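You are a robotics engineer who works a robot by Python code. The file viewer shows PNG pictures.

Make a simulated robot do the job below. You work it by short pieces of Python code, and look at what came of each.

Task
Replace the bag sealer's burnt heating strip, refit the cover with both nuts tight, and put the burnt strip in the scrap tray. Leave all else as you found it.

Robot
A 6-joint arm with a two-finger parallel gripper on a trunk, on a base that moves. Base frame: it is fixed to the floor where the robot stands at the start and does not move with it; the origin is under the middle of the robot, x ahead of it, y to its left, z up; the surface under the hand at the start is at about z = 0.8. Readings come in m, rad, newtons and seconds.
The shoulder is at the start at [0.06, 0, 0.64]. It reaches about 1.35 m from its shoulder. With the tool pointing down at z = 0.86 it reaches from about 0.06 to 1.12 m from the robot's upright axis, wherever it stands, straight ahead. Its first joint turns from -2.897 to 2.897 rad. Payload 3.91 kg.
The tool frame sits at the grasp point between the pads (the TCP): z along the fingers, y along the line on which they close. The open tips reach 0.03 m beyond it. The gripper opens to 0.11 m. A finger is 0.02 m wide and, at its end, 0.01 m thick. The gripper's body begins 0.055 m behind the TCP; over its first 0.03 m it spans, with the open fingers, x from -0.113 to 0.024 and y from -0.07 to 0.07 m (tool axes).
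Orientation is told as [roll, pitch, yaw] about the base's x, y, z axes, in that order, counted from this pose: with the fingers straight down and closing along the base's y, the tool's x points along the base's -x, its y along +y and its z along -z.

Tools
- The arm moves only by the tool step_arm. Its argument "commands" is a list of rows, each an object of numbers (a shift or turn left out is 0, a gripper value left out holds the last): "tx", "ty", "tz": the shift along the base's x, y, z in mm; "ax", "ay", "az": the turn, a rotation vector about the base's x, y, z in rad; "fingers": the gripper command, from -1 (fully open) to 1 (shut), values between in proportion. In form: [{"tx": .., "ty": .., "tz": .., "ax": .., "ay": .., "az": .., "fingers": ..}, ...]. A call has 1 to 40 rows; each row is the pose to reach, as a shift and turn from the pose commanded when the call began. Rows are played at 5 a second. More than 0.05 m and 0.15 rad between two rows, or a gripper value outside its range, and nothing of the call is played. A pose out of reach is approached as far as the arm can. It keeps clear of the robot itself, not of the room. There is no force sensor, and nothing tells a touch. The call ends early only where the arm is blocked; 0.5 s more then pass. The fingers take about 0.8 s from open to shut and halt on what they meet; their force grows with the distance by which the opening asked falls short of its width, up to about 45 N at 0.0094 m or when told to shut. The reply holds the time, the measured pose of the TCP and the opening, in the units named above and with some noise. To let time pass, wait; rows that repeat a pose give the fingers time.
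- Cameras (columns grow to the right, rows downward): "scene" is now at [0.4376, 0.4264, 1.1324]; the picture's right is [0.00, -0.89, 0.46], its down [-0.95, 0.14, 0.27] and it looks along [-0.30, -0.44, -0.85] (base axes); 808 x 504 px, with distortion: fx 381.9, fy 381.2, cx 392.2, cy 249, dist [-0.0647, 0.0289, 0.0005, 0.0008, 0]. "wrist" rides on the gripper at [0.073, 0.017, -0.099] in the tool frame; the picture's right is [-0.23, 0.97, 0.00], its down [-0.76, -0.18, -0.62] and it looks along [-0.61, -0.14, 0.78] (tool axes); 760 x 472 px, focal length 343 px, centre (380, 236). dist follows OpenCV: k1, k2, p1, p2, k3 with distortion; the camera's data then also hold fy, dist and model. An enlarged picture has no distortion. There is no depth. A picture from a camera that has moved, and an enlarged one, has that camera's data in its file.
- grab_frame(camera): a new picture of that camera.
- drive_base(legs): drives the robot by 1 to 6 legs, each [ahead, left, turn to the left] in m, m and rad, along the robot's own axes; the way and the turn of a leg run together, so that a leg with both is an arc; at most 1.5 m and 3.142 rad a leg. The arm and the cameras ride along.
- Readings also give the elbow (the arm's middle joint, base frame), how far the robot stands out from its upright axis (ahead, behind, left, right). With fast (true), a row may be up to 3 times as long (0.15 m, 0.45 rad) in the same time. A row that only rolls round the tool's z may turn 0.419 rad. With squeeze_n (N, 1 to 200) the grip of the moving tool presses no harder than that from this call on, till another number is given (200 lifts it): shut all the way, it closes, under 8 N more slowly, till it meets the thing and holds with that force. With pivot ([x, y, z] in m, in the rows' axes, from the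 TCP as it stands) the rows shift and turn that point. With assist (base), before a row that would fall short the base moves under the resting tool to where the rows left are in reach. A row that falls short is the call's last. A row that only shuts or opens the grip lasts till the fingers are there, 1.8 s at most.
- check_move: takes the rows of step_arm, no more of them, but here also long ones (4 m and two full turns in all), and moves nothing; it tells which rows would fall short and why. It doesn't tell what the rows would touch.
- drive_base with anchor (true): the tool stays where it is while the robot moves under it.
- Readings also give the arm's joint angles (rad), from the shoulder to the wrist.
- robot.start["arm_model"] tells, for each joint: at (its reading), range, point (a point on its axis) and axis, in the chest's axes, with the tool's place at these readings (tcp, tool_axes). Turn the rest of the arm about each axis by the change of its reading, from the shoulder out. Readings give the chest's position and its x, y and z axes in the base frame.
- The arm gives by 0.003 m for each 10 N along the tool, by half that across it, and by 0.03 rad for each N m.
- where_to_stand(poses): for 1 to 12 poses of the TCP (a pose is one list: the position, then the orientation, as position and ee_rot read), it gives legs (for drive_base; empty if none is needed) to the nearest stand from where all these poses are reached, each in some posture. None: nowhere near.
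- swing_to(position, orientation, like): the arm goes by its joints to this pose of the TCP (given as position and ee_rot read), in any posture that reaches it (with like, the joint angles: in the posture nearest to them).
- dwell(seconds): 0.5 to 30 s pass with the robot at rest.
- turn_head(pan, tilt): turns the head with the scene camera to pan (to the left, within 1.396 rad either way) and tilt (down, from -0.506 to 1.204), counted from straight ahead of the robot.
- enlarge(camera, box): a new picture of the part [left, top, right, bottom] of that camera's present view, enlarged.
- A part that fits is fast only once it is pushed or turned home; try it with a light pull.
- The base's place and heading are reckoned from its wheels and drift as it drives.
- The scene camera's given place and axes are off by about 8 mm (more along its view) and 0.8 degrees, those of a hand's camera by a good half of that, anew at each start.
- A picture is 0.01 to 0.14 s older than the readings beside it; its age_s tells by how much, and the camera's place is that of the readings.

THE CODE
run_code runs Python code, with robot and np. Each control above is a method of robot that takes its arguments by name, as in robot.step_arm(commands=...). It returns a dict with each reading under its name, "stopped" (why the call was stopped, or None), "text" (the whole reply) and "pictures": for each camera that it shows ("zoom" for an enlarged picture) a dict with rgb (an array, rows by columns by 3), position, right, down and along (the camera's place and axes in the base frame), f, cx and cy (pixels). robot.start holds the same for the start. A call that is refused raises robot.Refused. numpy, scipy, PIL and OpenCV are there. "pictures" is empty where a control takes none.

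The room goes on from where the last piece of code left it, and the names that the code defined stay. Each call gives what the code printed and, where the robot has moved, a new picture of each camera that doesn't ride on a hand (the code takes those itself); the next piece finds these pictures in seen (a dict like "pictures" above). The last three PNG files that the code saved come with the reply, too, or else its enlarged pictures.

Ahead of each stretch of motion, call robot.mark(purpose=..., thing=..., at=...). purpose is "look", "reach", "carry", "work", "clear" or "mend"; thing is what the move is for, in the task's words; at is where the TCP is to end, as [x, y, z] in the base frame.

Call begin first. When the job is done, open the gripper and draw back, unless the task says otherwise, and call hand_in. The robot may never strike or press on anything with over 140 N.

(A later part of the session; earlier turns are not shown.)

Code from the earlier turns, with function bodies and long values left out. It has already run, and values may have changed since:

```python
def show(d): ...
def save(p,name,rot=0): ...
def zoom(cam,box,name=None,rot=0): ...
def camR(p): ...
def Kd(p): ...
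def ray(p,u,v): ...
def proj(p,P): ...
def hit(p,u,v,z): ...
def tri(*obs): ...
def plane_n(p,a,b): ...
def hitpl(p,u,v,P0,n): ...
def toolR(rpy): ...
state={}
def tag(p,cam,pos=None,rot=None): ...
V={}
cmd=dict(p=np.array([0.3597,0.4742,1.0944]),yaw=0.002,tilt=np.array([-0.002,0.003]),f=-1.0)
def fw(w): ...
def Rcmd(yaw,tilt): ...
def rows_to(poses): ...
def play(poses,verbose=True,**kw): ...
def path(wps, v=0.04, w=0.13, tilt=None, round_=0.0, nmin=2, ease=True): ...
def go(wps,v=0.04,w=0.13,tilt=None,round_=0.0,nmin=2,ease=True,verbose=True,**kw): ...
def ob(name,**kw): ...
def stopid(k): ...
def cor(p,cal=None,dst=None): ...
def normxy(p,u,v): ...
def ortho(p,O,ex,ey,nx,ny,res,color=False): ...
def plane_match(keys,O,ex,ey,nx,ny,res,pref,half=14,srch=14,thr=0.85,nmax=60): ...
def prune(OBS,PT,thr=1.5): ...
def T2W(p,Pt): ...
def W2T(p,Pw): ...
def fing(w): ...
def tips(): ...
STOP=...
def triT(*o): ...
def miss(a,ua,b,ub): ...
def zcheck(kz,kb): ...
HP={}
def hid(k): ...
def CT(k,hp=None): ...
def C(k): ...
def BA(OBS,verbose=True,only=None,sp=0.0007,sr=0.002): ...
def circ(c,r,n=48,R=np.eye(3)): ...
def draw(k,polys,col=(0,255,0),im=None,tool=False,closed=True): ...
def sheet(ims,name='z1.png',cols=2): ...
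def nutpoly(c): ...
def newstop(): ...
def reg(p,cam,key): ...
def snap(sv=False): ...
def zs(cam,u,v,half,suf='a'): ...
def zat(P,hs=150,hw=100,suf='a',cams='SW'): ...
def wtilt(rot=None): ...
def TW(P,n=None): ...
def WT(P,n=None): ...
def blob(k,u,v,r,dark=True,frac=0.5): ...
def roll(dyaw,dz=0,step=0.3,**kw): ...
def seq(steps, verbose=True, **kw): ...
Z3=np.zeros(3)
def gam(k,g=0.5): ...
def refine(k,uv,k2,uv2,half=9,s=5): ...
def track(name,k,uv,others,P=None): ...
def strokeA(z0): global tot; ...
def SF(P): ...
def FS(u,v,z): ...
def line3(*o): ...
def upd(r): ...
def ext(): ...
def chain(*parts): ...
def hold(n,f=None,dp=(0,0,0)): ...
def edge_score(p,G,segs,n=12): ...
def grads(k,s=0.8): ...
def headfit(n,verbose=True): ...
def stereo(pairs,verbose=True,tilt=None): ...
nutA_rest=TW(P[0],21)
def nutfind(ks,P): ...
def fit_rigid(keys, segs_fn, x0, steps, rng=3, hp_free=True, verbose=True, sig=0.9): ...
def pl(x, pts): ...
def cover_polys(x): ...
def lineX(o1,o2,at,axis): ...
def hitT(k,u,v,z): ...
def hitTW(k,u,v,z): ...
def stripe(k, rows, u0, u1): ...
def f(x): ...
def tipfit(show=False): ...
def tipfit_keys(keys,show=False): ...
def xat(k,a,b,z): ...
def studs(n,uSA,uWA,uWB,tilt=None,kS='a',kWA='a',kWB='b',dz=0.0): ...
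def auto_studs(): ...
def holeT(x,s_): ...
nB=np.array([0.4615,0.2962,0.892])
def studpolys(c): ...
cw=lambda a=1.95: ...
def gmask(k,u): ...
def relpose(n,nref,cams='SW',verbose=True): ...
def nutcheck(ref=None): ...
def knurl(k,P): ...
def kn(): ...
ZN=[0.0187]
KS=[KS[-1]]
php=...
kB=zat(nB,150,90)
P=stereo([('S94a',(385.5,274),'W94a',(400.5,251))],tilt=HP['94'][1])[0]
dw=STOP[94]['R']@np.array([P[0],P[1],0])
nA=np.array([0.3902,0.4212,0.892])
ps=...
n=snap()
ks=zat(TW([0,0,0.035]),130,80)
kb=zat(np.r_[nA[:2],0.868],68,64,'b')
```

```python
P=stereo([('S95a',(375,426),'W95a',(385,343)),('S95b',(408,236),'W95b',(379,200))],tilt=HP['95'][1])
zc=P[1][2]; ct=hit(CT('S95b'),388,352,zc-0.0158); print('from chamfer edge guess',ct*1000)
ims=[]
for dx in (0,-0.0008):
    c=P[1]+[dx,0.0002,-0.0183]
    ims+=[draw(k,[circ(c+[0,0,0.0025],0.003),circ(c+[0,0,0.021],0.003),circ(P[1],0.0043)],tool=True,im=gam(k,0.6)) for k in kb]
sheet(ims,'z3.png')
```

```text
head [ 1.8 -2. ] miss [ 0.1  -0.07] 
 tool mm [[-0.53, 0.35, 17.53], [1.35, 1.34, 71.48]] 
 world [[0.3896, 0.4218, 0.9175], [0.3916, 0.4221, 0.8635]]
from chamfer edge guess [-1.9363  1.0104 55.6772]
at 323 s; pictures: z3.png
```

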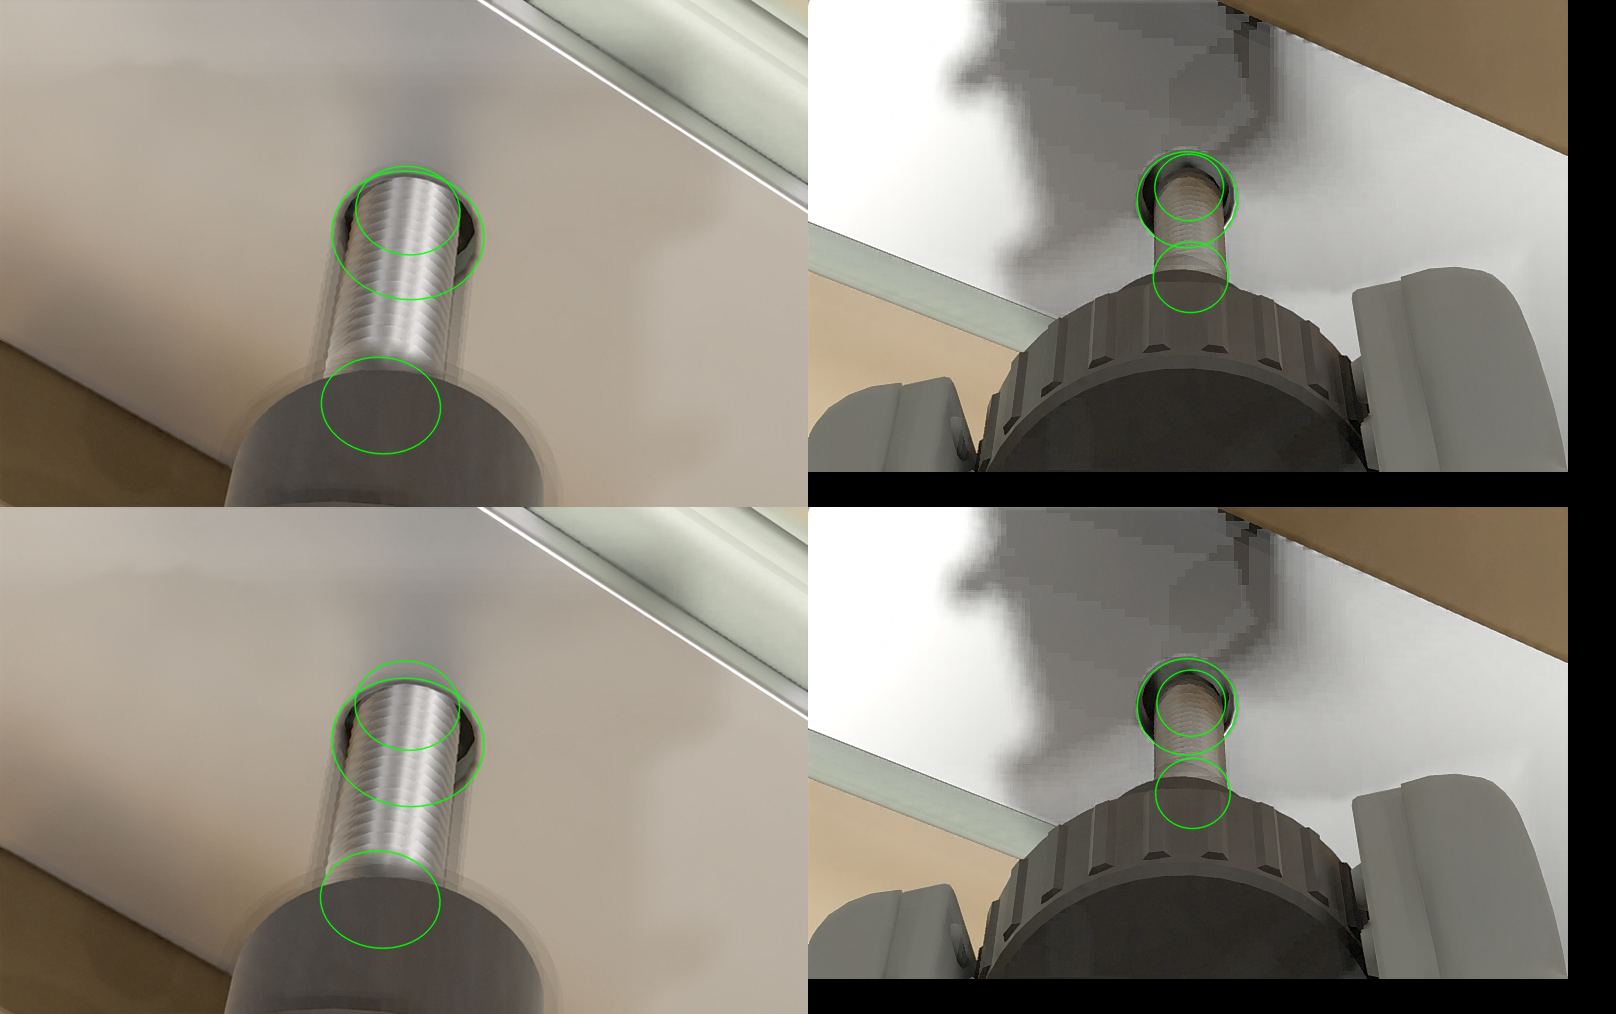

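```python
dw=STOP[95]['R']@np.array([0.00105,0.00105,0])*0.85; print(dw)
play(chain(lambda:hold(1,None,(dw[0],dw[1],-0.001)),lambda:hold(4,None,(0,0,-0.011)))); print(wtilt())
if state['pos'][2]-cmd['p'][2]<0.003:
    robot.mark(purpose='work',thing='screw near nut tight',at=[nA[0],nA[1],0.910])
    seq([('hold',4,[0,0,0.9098-cmd['p'][2]],None)])
n=snap(); HP[str(n)]=np.array([-0.0,tipfit()])
ks=zat(TW([0,0,0.035]),130,80)
sheet([gam(k,0.6) for k in ks],'z3.png')
```

```text
[ 0.0013 -0.0001 -0.    ]
t 324.4 pos [0.3902 0.4224 0.9236] err mm [-1.2581  1.3019  1.6   ] rot [ 0.002 -0.004 -2.437] cmdyaw 3.850 grip 0.026 q [-0.908 -0.084  0.     1.932 -0.002  1.297 -2.937]
[-0.0041  0.0018]
t 325.5 pos [0.3907 0.4227 0.9139] err [-0.8  1.6  4.1] yaw 3.850 lag 0.004 tilt [-0.0039  0.0046] grip 0.0261 q7 -2.941
stop 96
at 325 s; pictures: scene, z3.png
```

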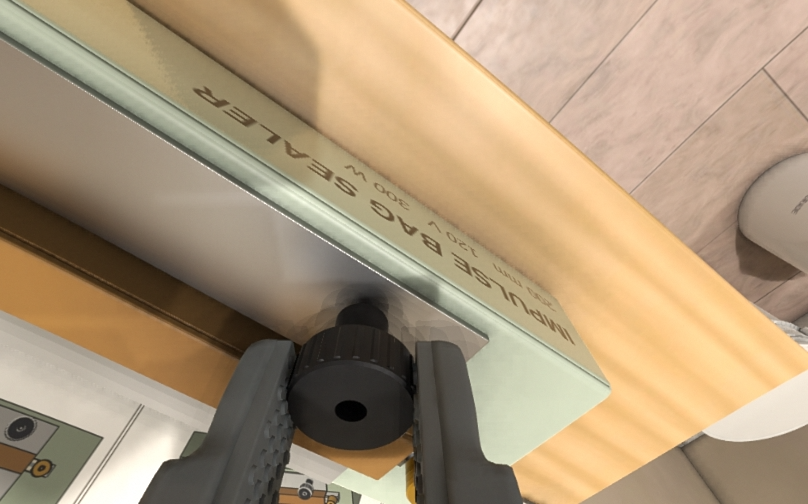

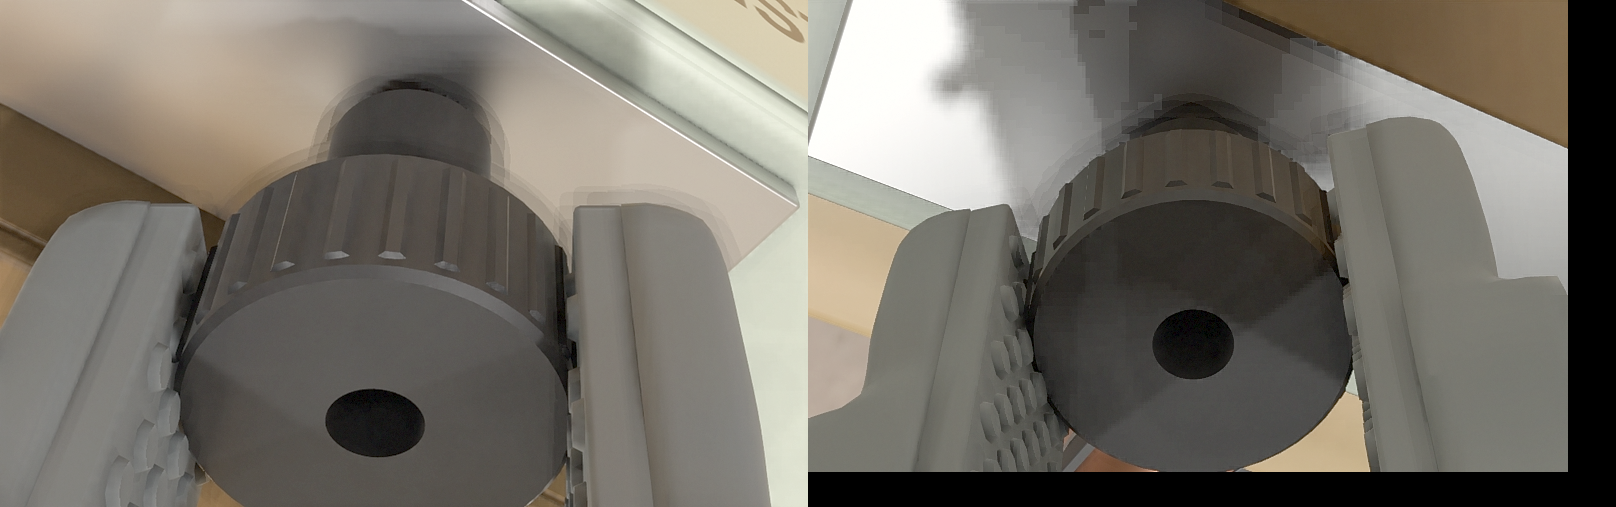

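```python
seq([('roll',-5.85,0.36,-0.0009,None)]); totA=5.85
seq([('hold',1,[0,0,0.002],None),('hold',2,Z3,fw(0.037)),('roll',5.85,0.41,0,None)])
n,ks,P=nutcheck(9)
sheet([gam(k,0.6) for k in ks],'z3.png')
```

```text
t 329.5 pos [0.3902 0.4226 0.9138] err [-1.3  1.5  4.9] yaw -2.000 lag -0.002 tilt [0.0031 0.0019] grip 0.0261 q7 2.902
t 334.1 pos [0.3924 0.4228 0.912 ] err [0.9 1.7 1.1] yaw 3.850 lag 0.003 tilt [0.0009 0.0021] grip 0.0371 q7 -2.943
stop 97
22 dpose [-0.39 -1.01  0.1   0.3  -0.85  1.04 -1.48] +- [1.14 0.31 0.4  2.04 2.   0.61 2.63] rms 0.23
nut in tool [-1.23 -0.41 17.06] world [0.3908 0.4213 0.895 ]
at 334 s; pictures: scene, z3.png
```

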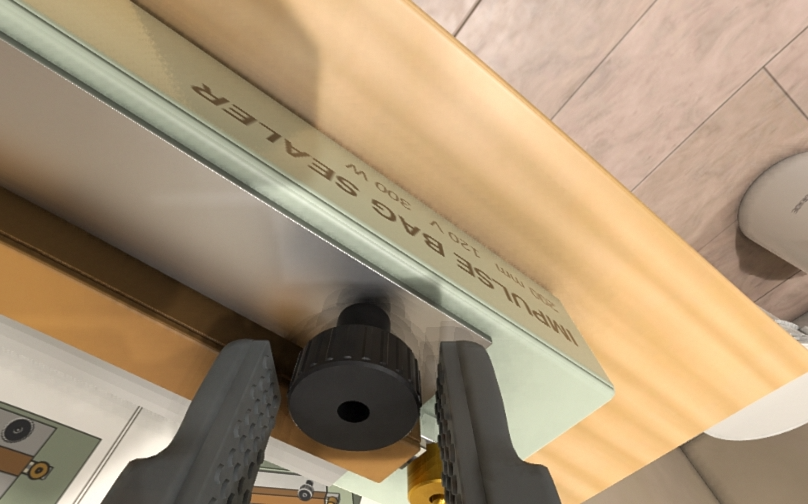

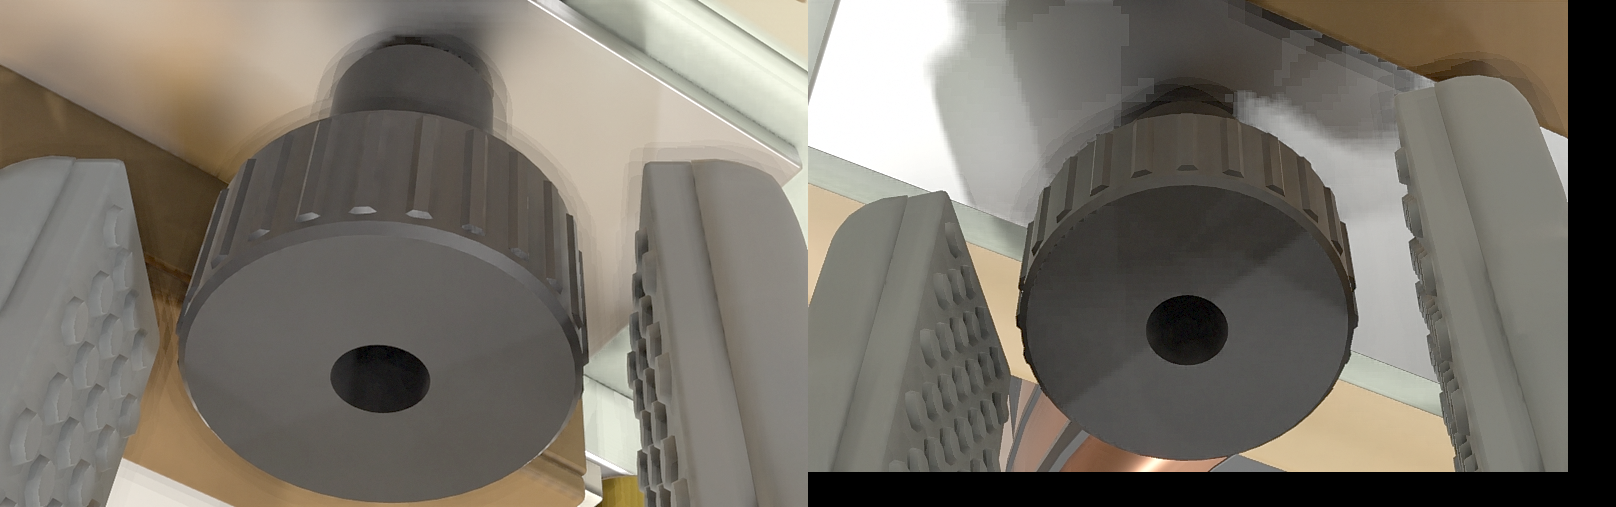

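```python
dw=STOP[n]['R']@np.array([P[0],P[1],0])*0.8; print(dw)
seq([('hold',1,[dw[0],dw[1],0.001],None),('hold',3,Z3,1.0),('roll',-5.85,0.4,-0.0009,None)]); totA+=5.85
for i in range(2):
    seq([('hold',2,Z3,fw(0.037)),('roll',5.85,0.418,0,None),('hold',4,Z3,1.0),('roll',-5.85,0.4,-0.0009,None)]); totA+=5.85
seq([('hold',2,Z3,fw(0.037)),('roll',5.85,0.418,0,None)])
print(totA)
n,ks,P=nutcheck(9); kc=zat(FS(-0.046,0.1,0.8627),68,64,'b')
sheet([gam(k,0.6) for k in ks+kc],'z3.png')
```

```text
[-0.001  -0.0004  0.    ]
t 338.7 pos [0.39   0.4212 0.9123] err [-0.5  0.5  1.3] yaw -2.000 lag 0.006 tilt [ 0.0027 -0.0013] grip 0.0255 q7 2.913
t 347.5 pos [0.3898 0.4224 0.9116] err [-0.7  1.7  1.5] yaw -2.000 lag 0.004 tilt [-0.0066 -0.0024] grip 0.026 q7 2.916
t 356.3 pos [0.3896 0.4218 0.9105] err [-0.9  1.1  1.3] yaw -2.000 lag 0.001 tilt [-0.0018  0.0008] grip 0.0259 q7 2.909
t 360.6 pos [0.3919 0.4216 0.9099] err [1.4 0.9 0.7] yaw 3.850 lag 0.001 tilt [ 0.0021 -0.0009] grip 0.0371 q7 -2.943
23.4
stop 98
26 dpose [-0.3  -0.62 -0.35  0.31 -0.59  1.92 -0.74] +- [1.1  0.3  0.37 1.98 1.93 0.57 2.57] rms 0.21
nut in tool [-0.1  -0.49 17.28] world [0.3912 0.4213 0.8923]
at 361 s; pictures: scene, z3.png
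```

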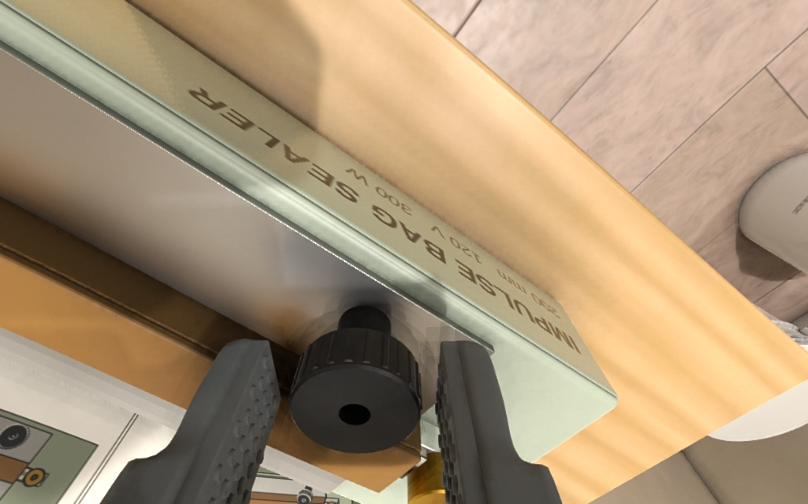

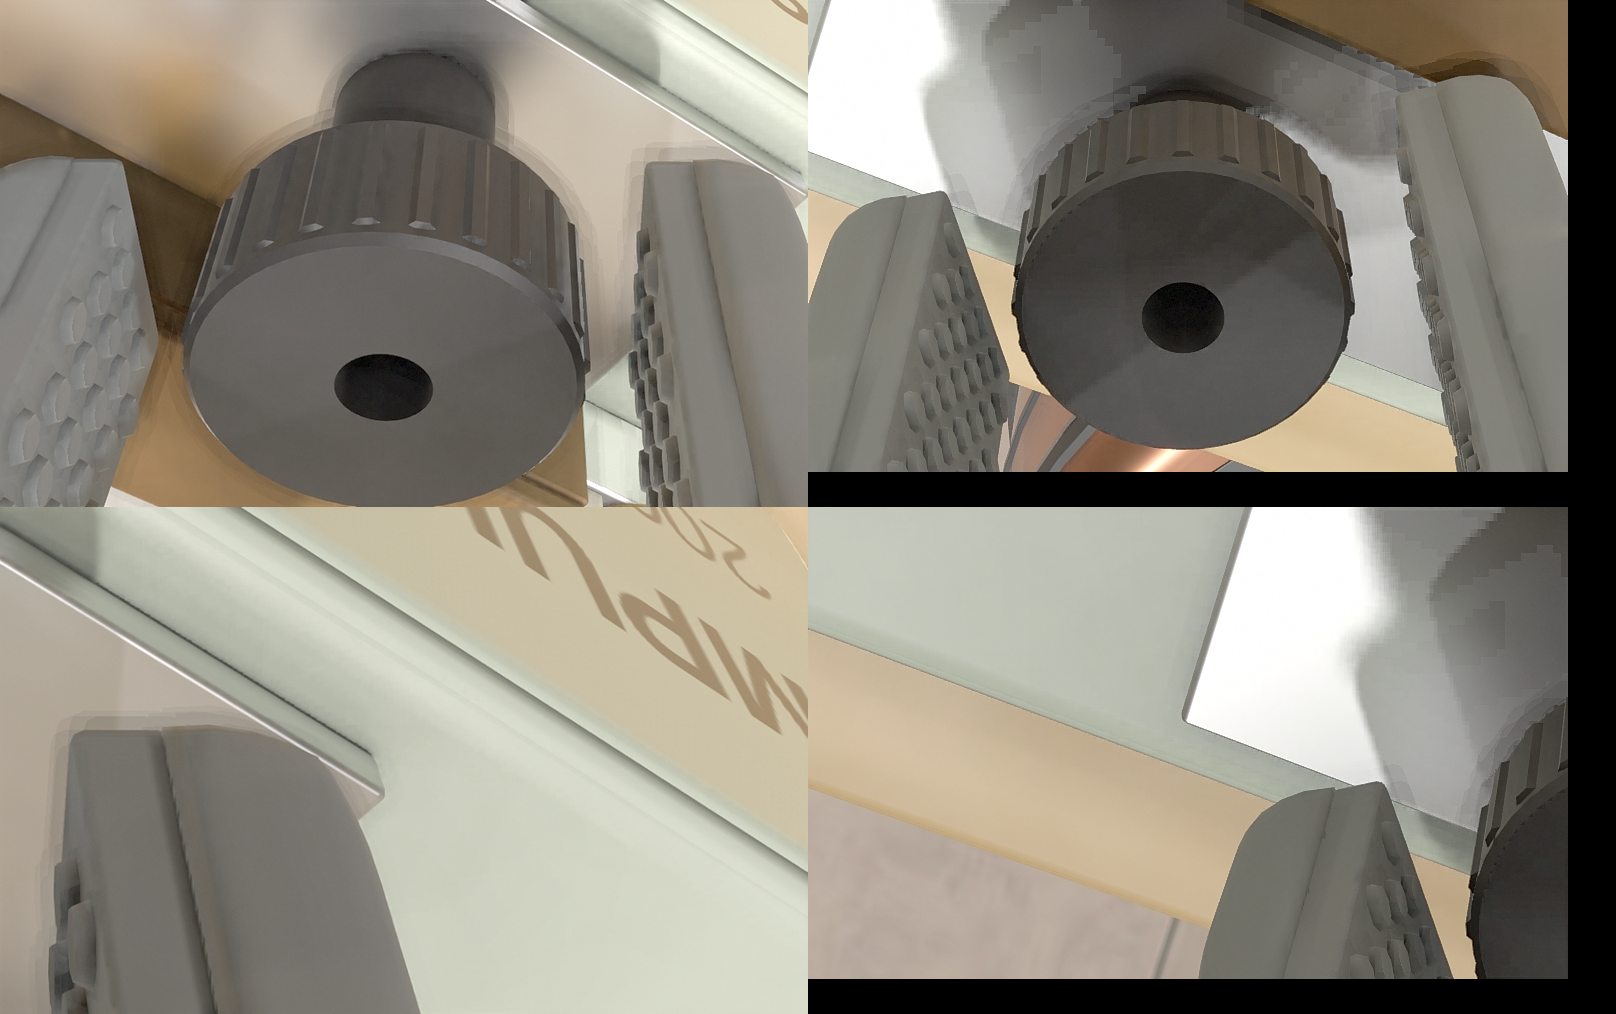

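```python
seq([('hold',1,[0,0,0.0003],None),('hold',3,Z3,1.0)])
ZN[0]=0.0175
KS=[]; k,ph0=kn(); KS.append(k); print(ph0)
seq([('roll',-4.3,0.33,-0.0003,None)]); totA+=4.3
k,php=kn(); KS.append(k); print(totA,php,'q7+yaw %.3f'%(state['q'][-1]+cmd['yaw']))
for i in range(4):
    seq([('roll',-0.38,0.15,0,None)]); totA+=0.38
    k,ph=kn(); KS.append(k); dph=(ph[0]-php[0]+0.131)%0.262-0.131; php=ph
    print('   total %.2f'%totA,ph,'dphase %.3f'%dph,'q7+yaw %.3f'%(state['q'][-1]+cmd['yaw']))
    if abs(dph)>0.09: break
sheet([gam(k,0.6) for k in KS],'z3.png')
```

```text
t 361.6 pos [0.3917 0.4214 0.9089] err [ 1.2  0.7 -0.6] yaw 3.850 lag 0.002 tilt [-0.0001 -0.0014] grip 0.0261 q7 -2.941
(-0.06, 1.49)
t 365.1 pos [0.392  0.4212 0.9087] err [ 1.5  0.5 -0.5] yaw -0.450 lag -0.013 tilt [-0.0008 -0.0018] grip 0.0255 q7 1.347
27.7 (-0.035, 1.2) q7+yaw 0.897
t 366.4 pos [0.3921 0.4209 0.9087] err [ 1.6  0.2 -0.5] yaw -0.830 lag -0.007 tilt [-0.0008 -0.0021] grip 0.0255 q7 1.73
   total 28.08 (-0.061, 1.36) dphase -0.026 q7+yaw 0.900
t 367.6 pos [0.3902 0.4207 0.9097] err [-0.3 -0.   0.5] yaw -1.210 lag -0.021 tilt [-0.003  0.002] grip 0.0258 q7 2.096
   total 28.46 (-0.102, 2.02) dphase -0.041 q7+yaw 0.886
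t 368.8 pos [0.3901 0.4219 0.9097] err [-0.4  1.2  0.5] yaw -1.590 lag -0.006 tilt [-0.004   0.0031] grip 0.0258 q7 2.491
   total 28.84 (0.038, 1.85) dphase -0.122 q7+yaw 0.901
at 369 s; pictures: scene, z3.png
```

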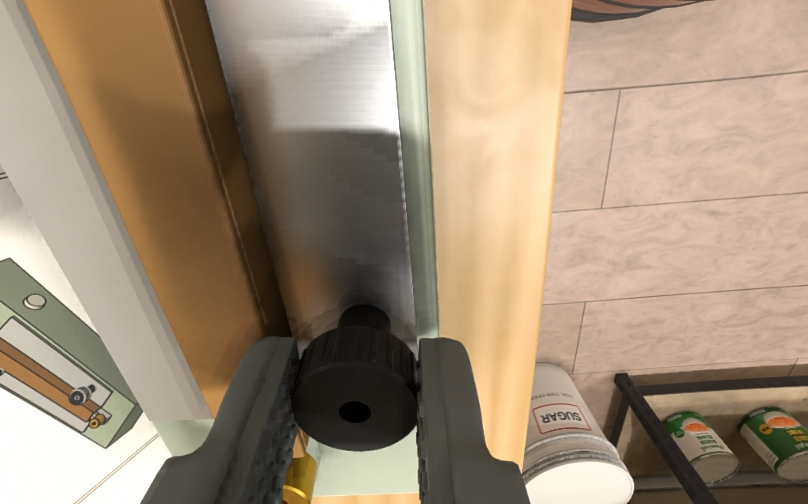

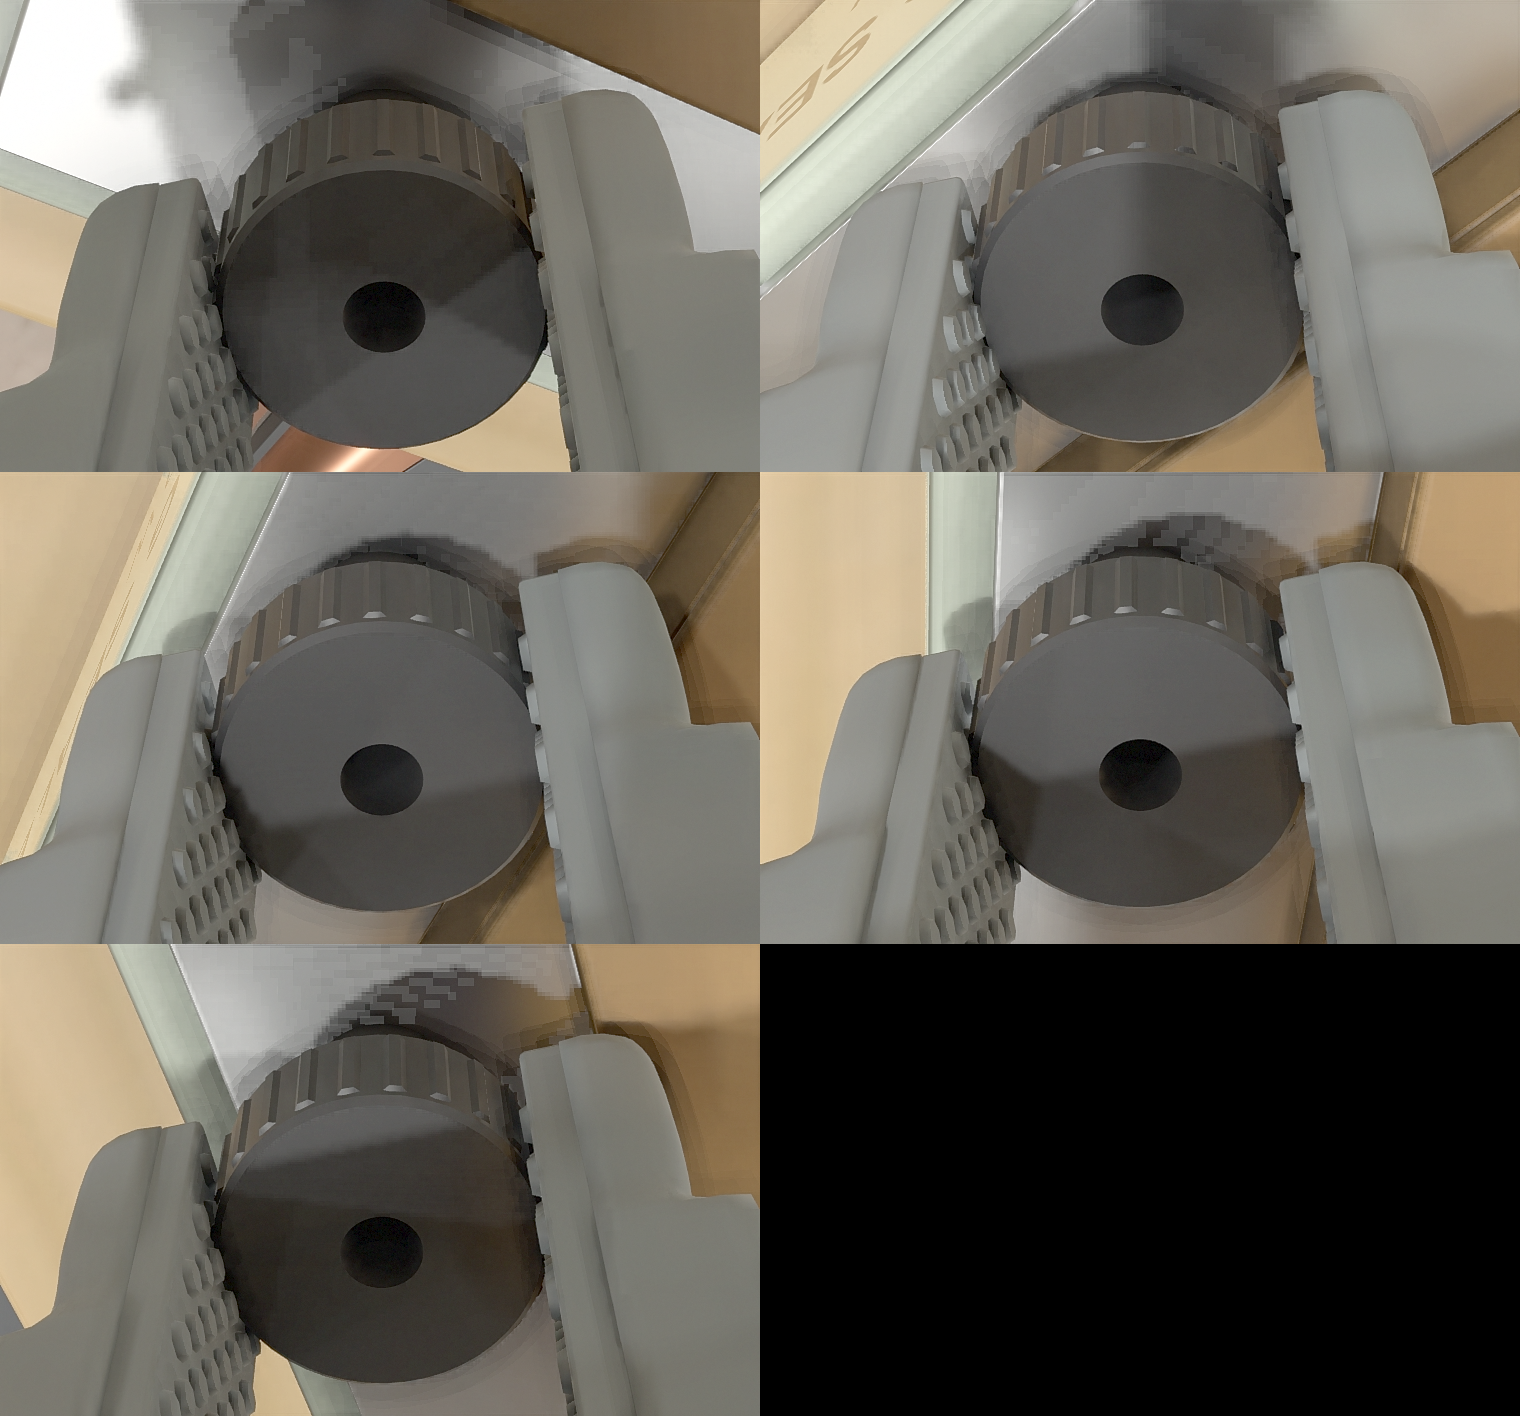

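```python
KS=[KS[-1]]
for i in range(3):
    seq([('roll',-0.11,0.11,0,None)])
    k,ph=kn(); KS.append(k); dph=(ph[0]-php[0]+0.131)%0.262-0.131; php=ph
    print('   ',ph,'dphase %.3f'%dph,'q7+yaw %.3f'%(state['q'][-1]+cmd['yaw']))
sheet([gam(k,0.6) for k in KS],'z3.png')
```

```text
t 369.7 pos [0.391  0.4203 0.9106] err [ 0.5 -0.4  1.4] yaw -1.700 lag -0.009 tilt [0.0004 0.003 ] grip 0.0258 q7 2.597
    (-0.064, 1.94) dphase -0.102 q7+yaw 0.897
t 370.5 pos [0.3909 0.4203 0.9107] err [ 0.4 -0.4  1.5] yaw -1.810 lag -0.018 tilt [-0.0064  0.0035] grip 0.0257 q7 2.7
    (-0.124, 1.8) dphase -0.060 q7+yaw 0.890
t 371.4 pos [0.391  0.4207 0.9107] err [ 0.5 -0.   1.5] yaw -1.920 lag -0.009 tilt [-0.0022  0.0029] grip 0.026 q7 2.815
    (0.031, 1.74) dphase -0.107 q7+yaw 0.895
at 371 s; pictures: scene, z3.png
```

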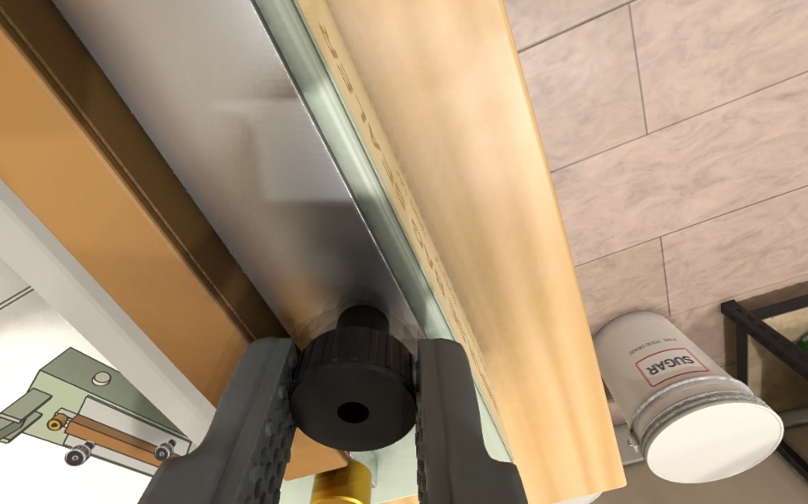

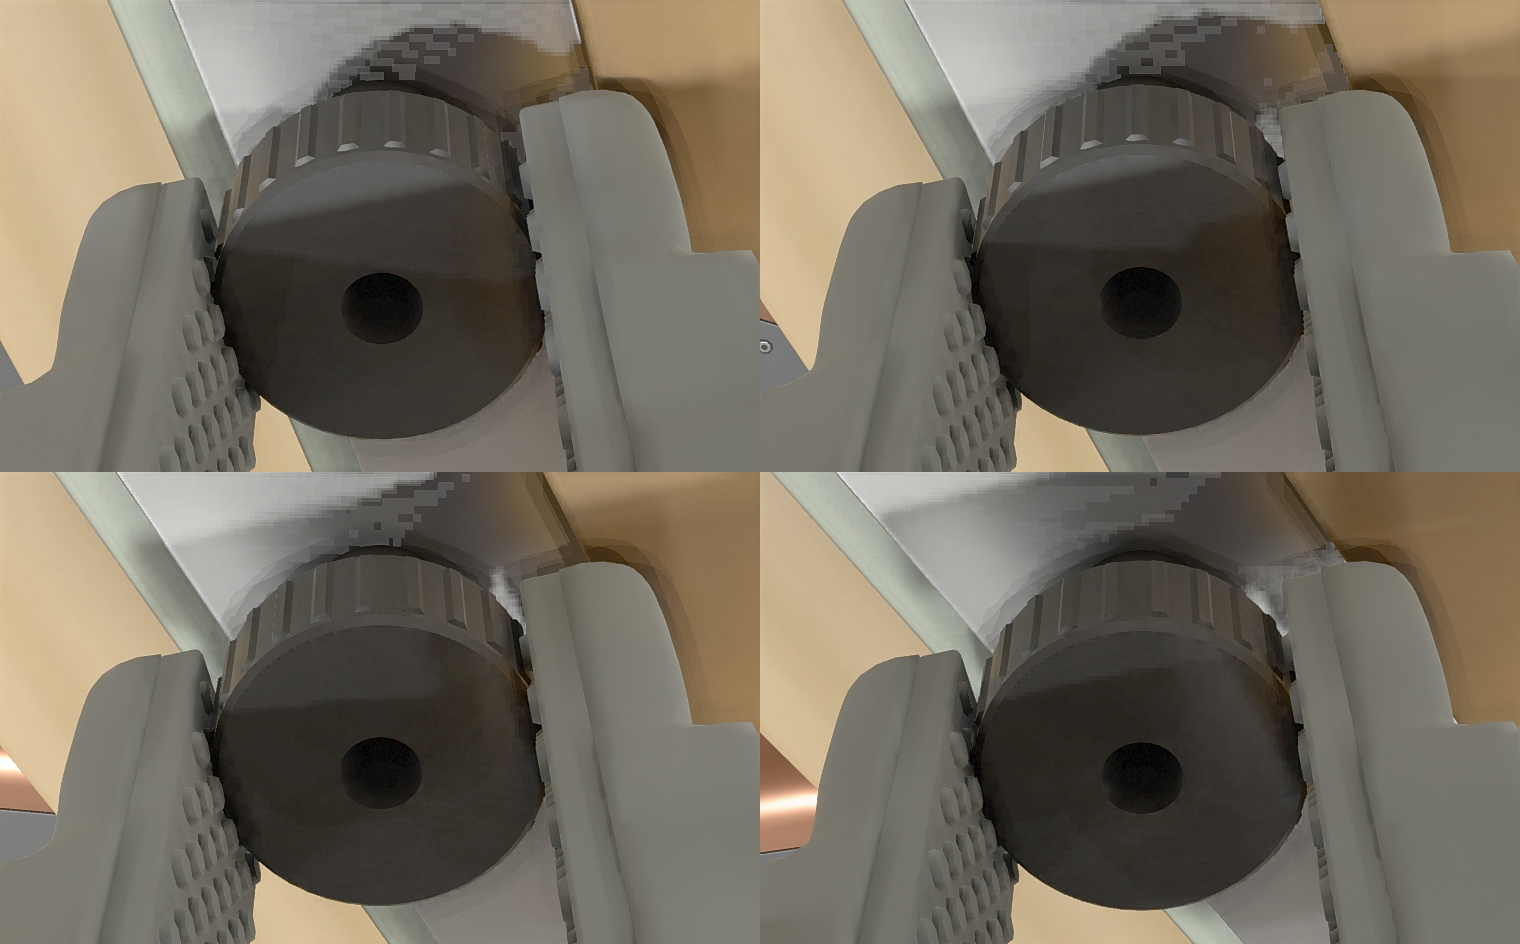

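```python
robot.mark(purpose='clear',thing='near nut',at=[0.36,0.474,1.095])
play(chain(lambda:hold(2,fw(0.045)),lambda:path([(None,None,0.95)],v=0.03,ease=False)))
n=snap(); HP[str(n)]=np.array([0.0,tipfit()]); nF=n
kF=[zs('scene',*proj(C('S%d'%n),nA),200,'a'),zs('wrist',*proj(C('W%d'%n),nA),130,'a')]
go([(0.382,0.435,1.01,-1.2,fw(0.08)),(0.36,0.474,1.095,0.0,-1.0)],v=0.03,w=0.145,round_=1.0)
n=snap(True)
robot.mark(purpose='look',thing='sealer and scrap tray',at=[0.36,0.474,1.095])
r=robot.turn_head(pan=-0.473,tilt=0.2); upd(r)
sheet([V[k]['rgb'] for k in kF+['S5a','W5a']],'z3.png')
```

```text
t 372.9 pos [0.3911 0.4205 0.9515] err mm [ 0.6018 -0.2092  1.5   ] rot [ 0.003 -0.002 -1.919] cmdyaw -1.920 grip 0.0452 q [-0.906 -0.096  0.     1.89  -0.005  1.347  2.827]
stop 107
t 376.4 pos [0.3608 0.4735 1.0955] err mm [ 0.8 -0.5  0.5] rot [-0.004  0.    -0.005] cmdyaw 0.000 grip 0.1079 q [-1.007 -0.054  0.     1.585 -0.003  1.613  1.012]
stop 108
at 378 s; pictures: scene, w.png, z3.png
```

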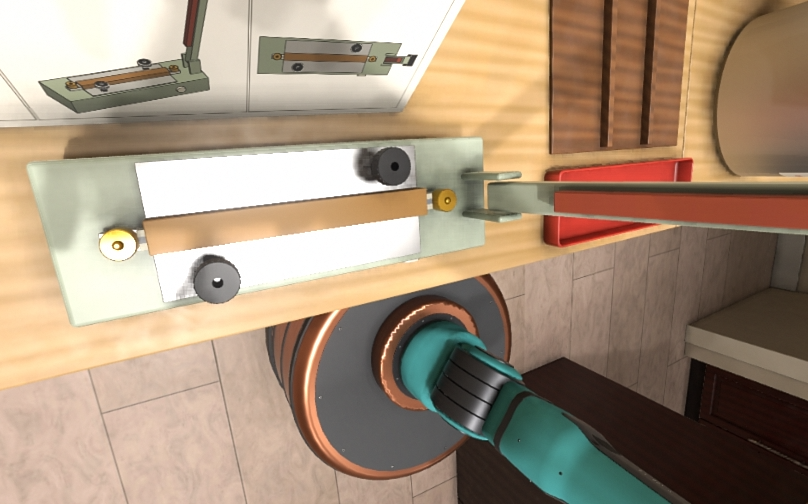

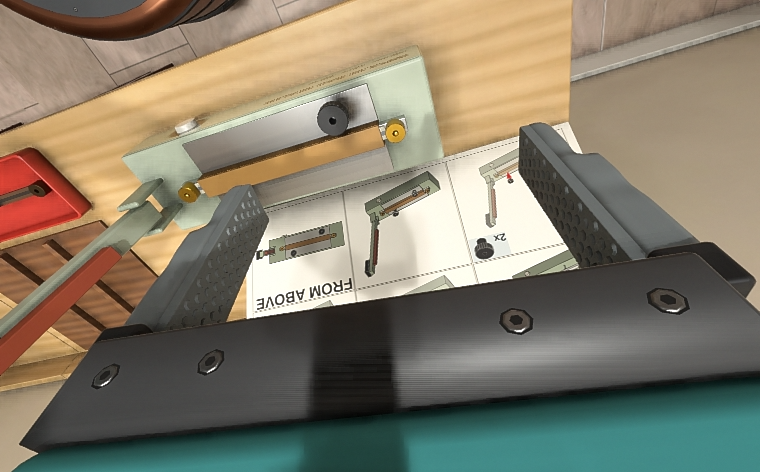

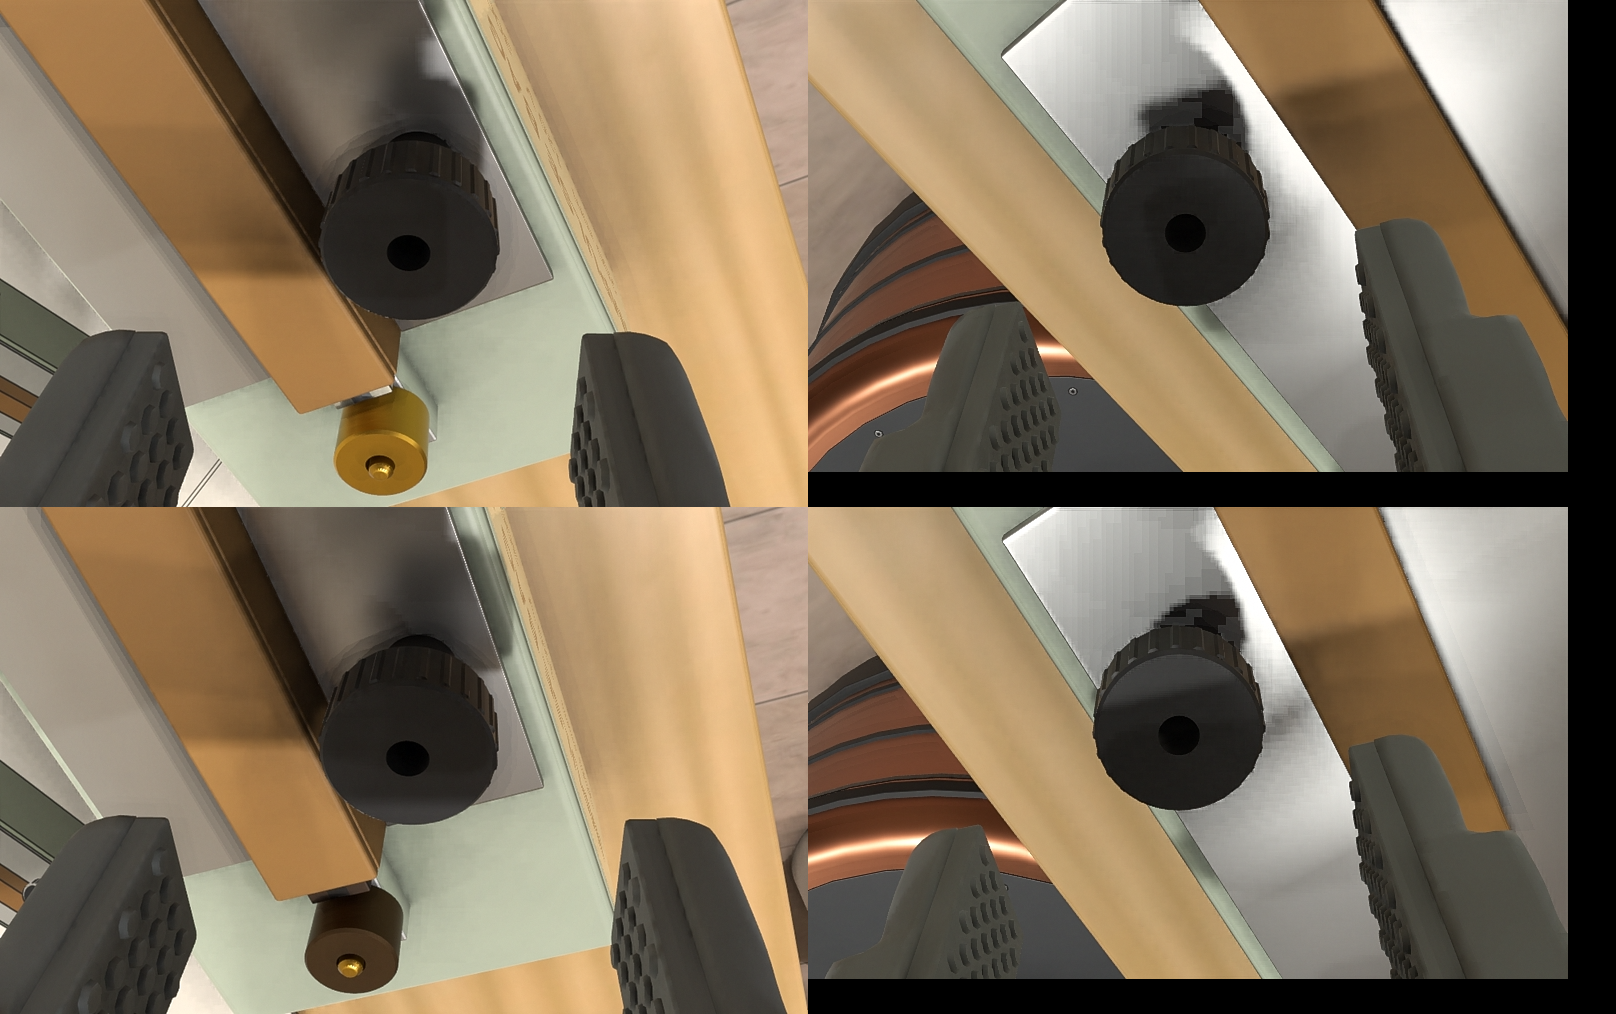

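```python
from PIL import Image
r = robot.grab_frame(camera="scene")
Image.fromarray(r["pictures"]["scene"]["rgb"]).save("final_scene.png")
r2 = robot.grab_frame(camera="wrist")
Image.fromarray(r2["pictures"]["wrist"]["rgb"]).save("final_wrist.png")
print(r2["text"])
```

```text
taken
at 378 s; pictures: final_scene.png, final_wrist.png
```

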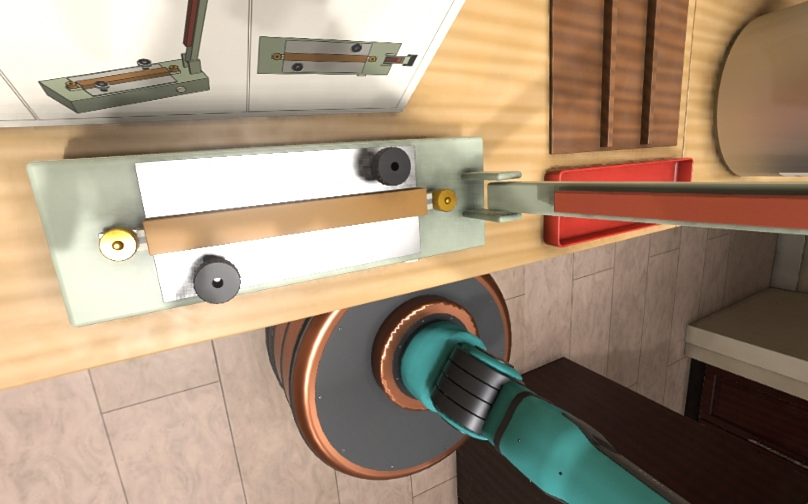

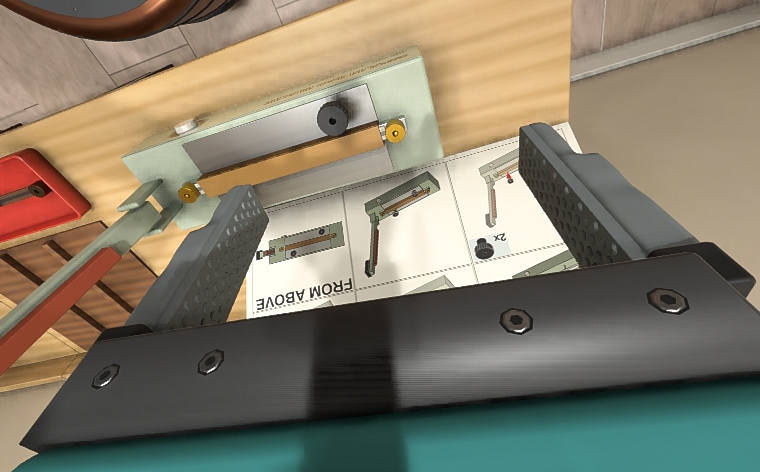

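Request:
hand_in()

```text
Handed in.
```

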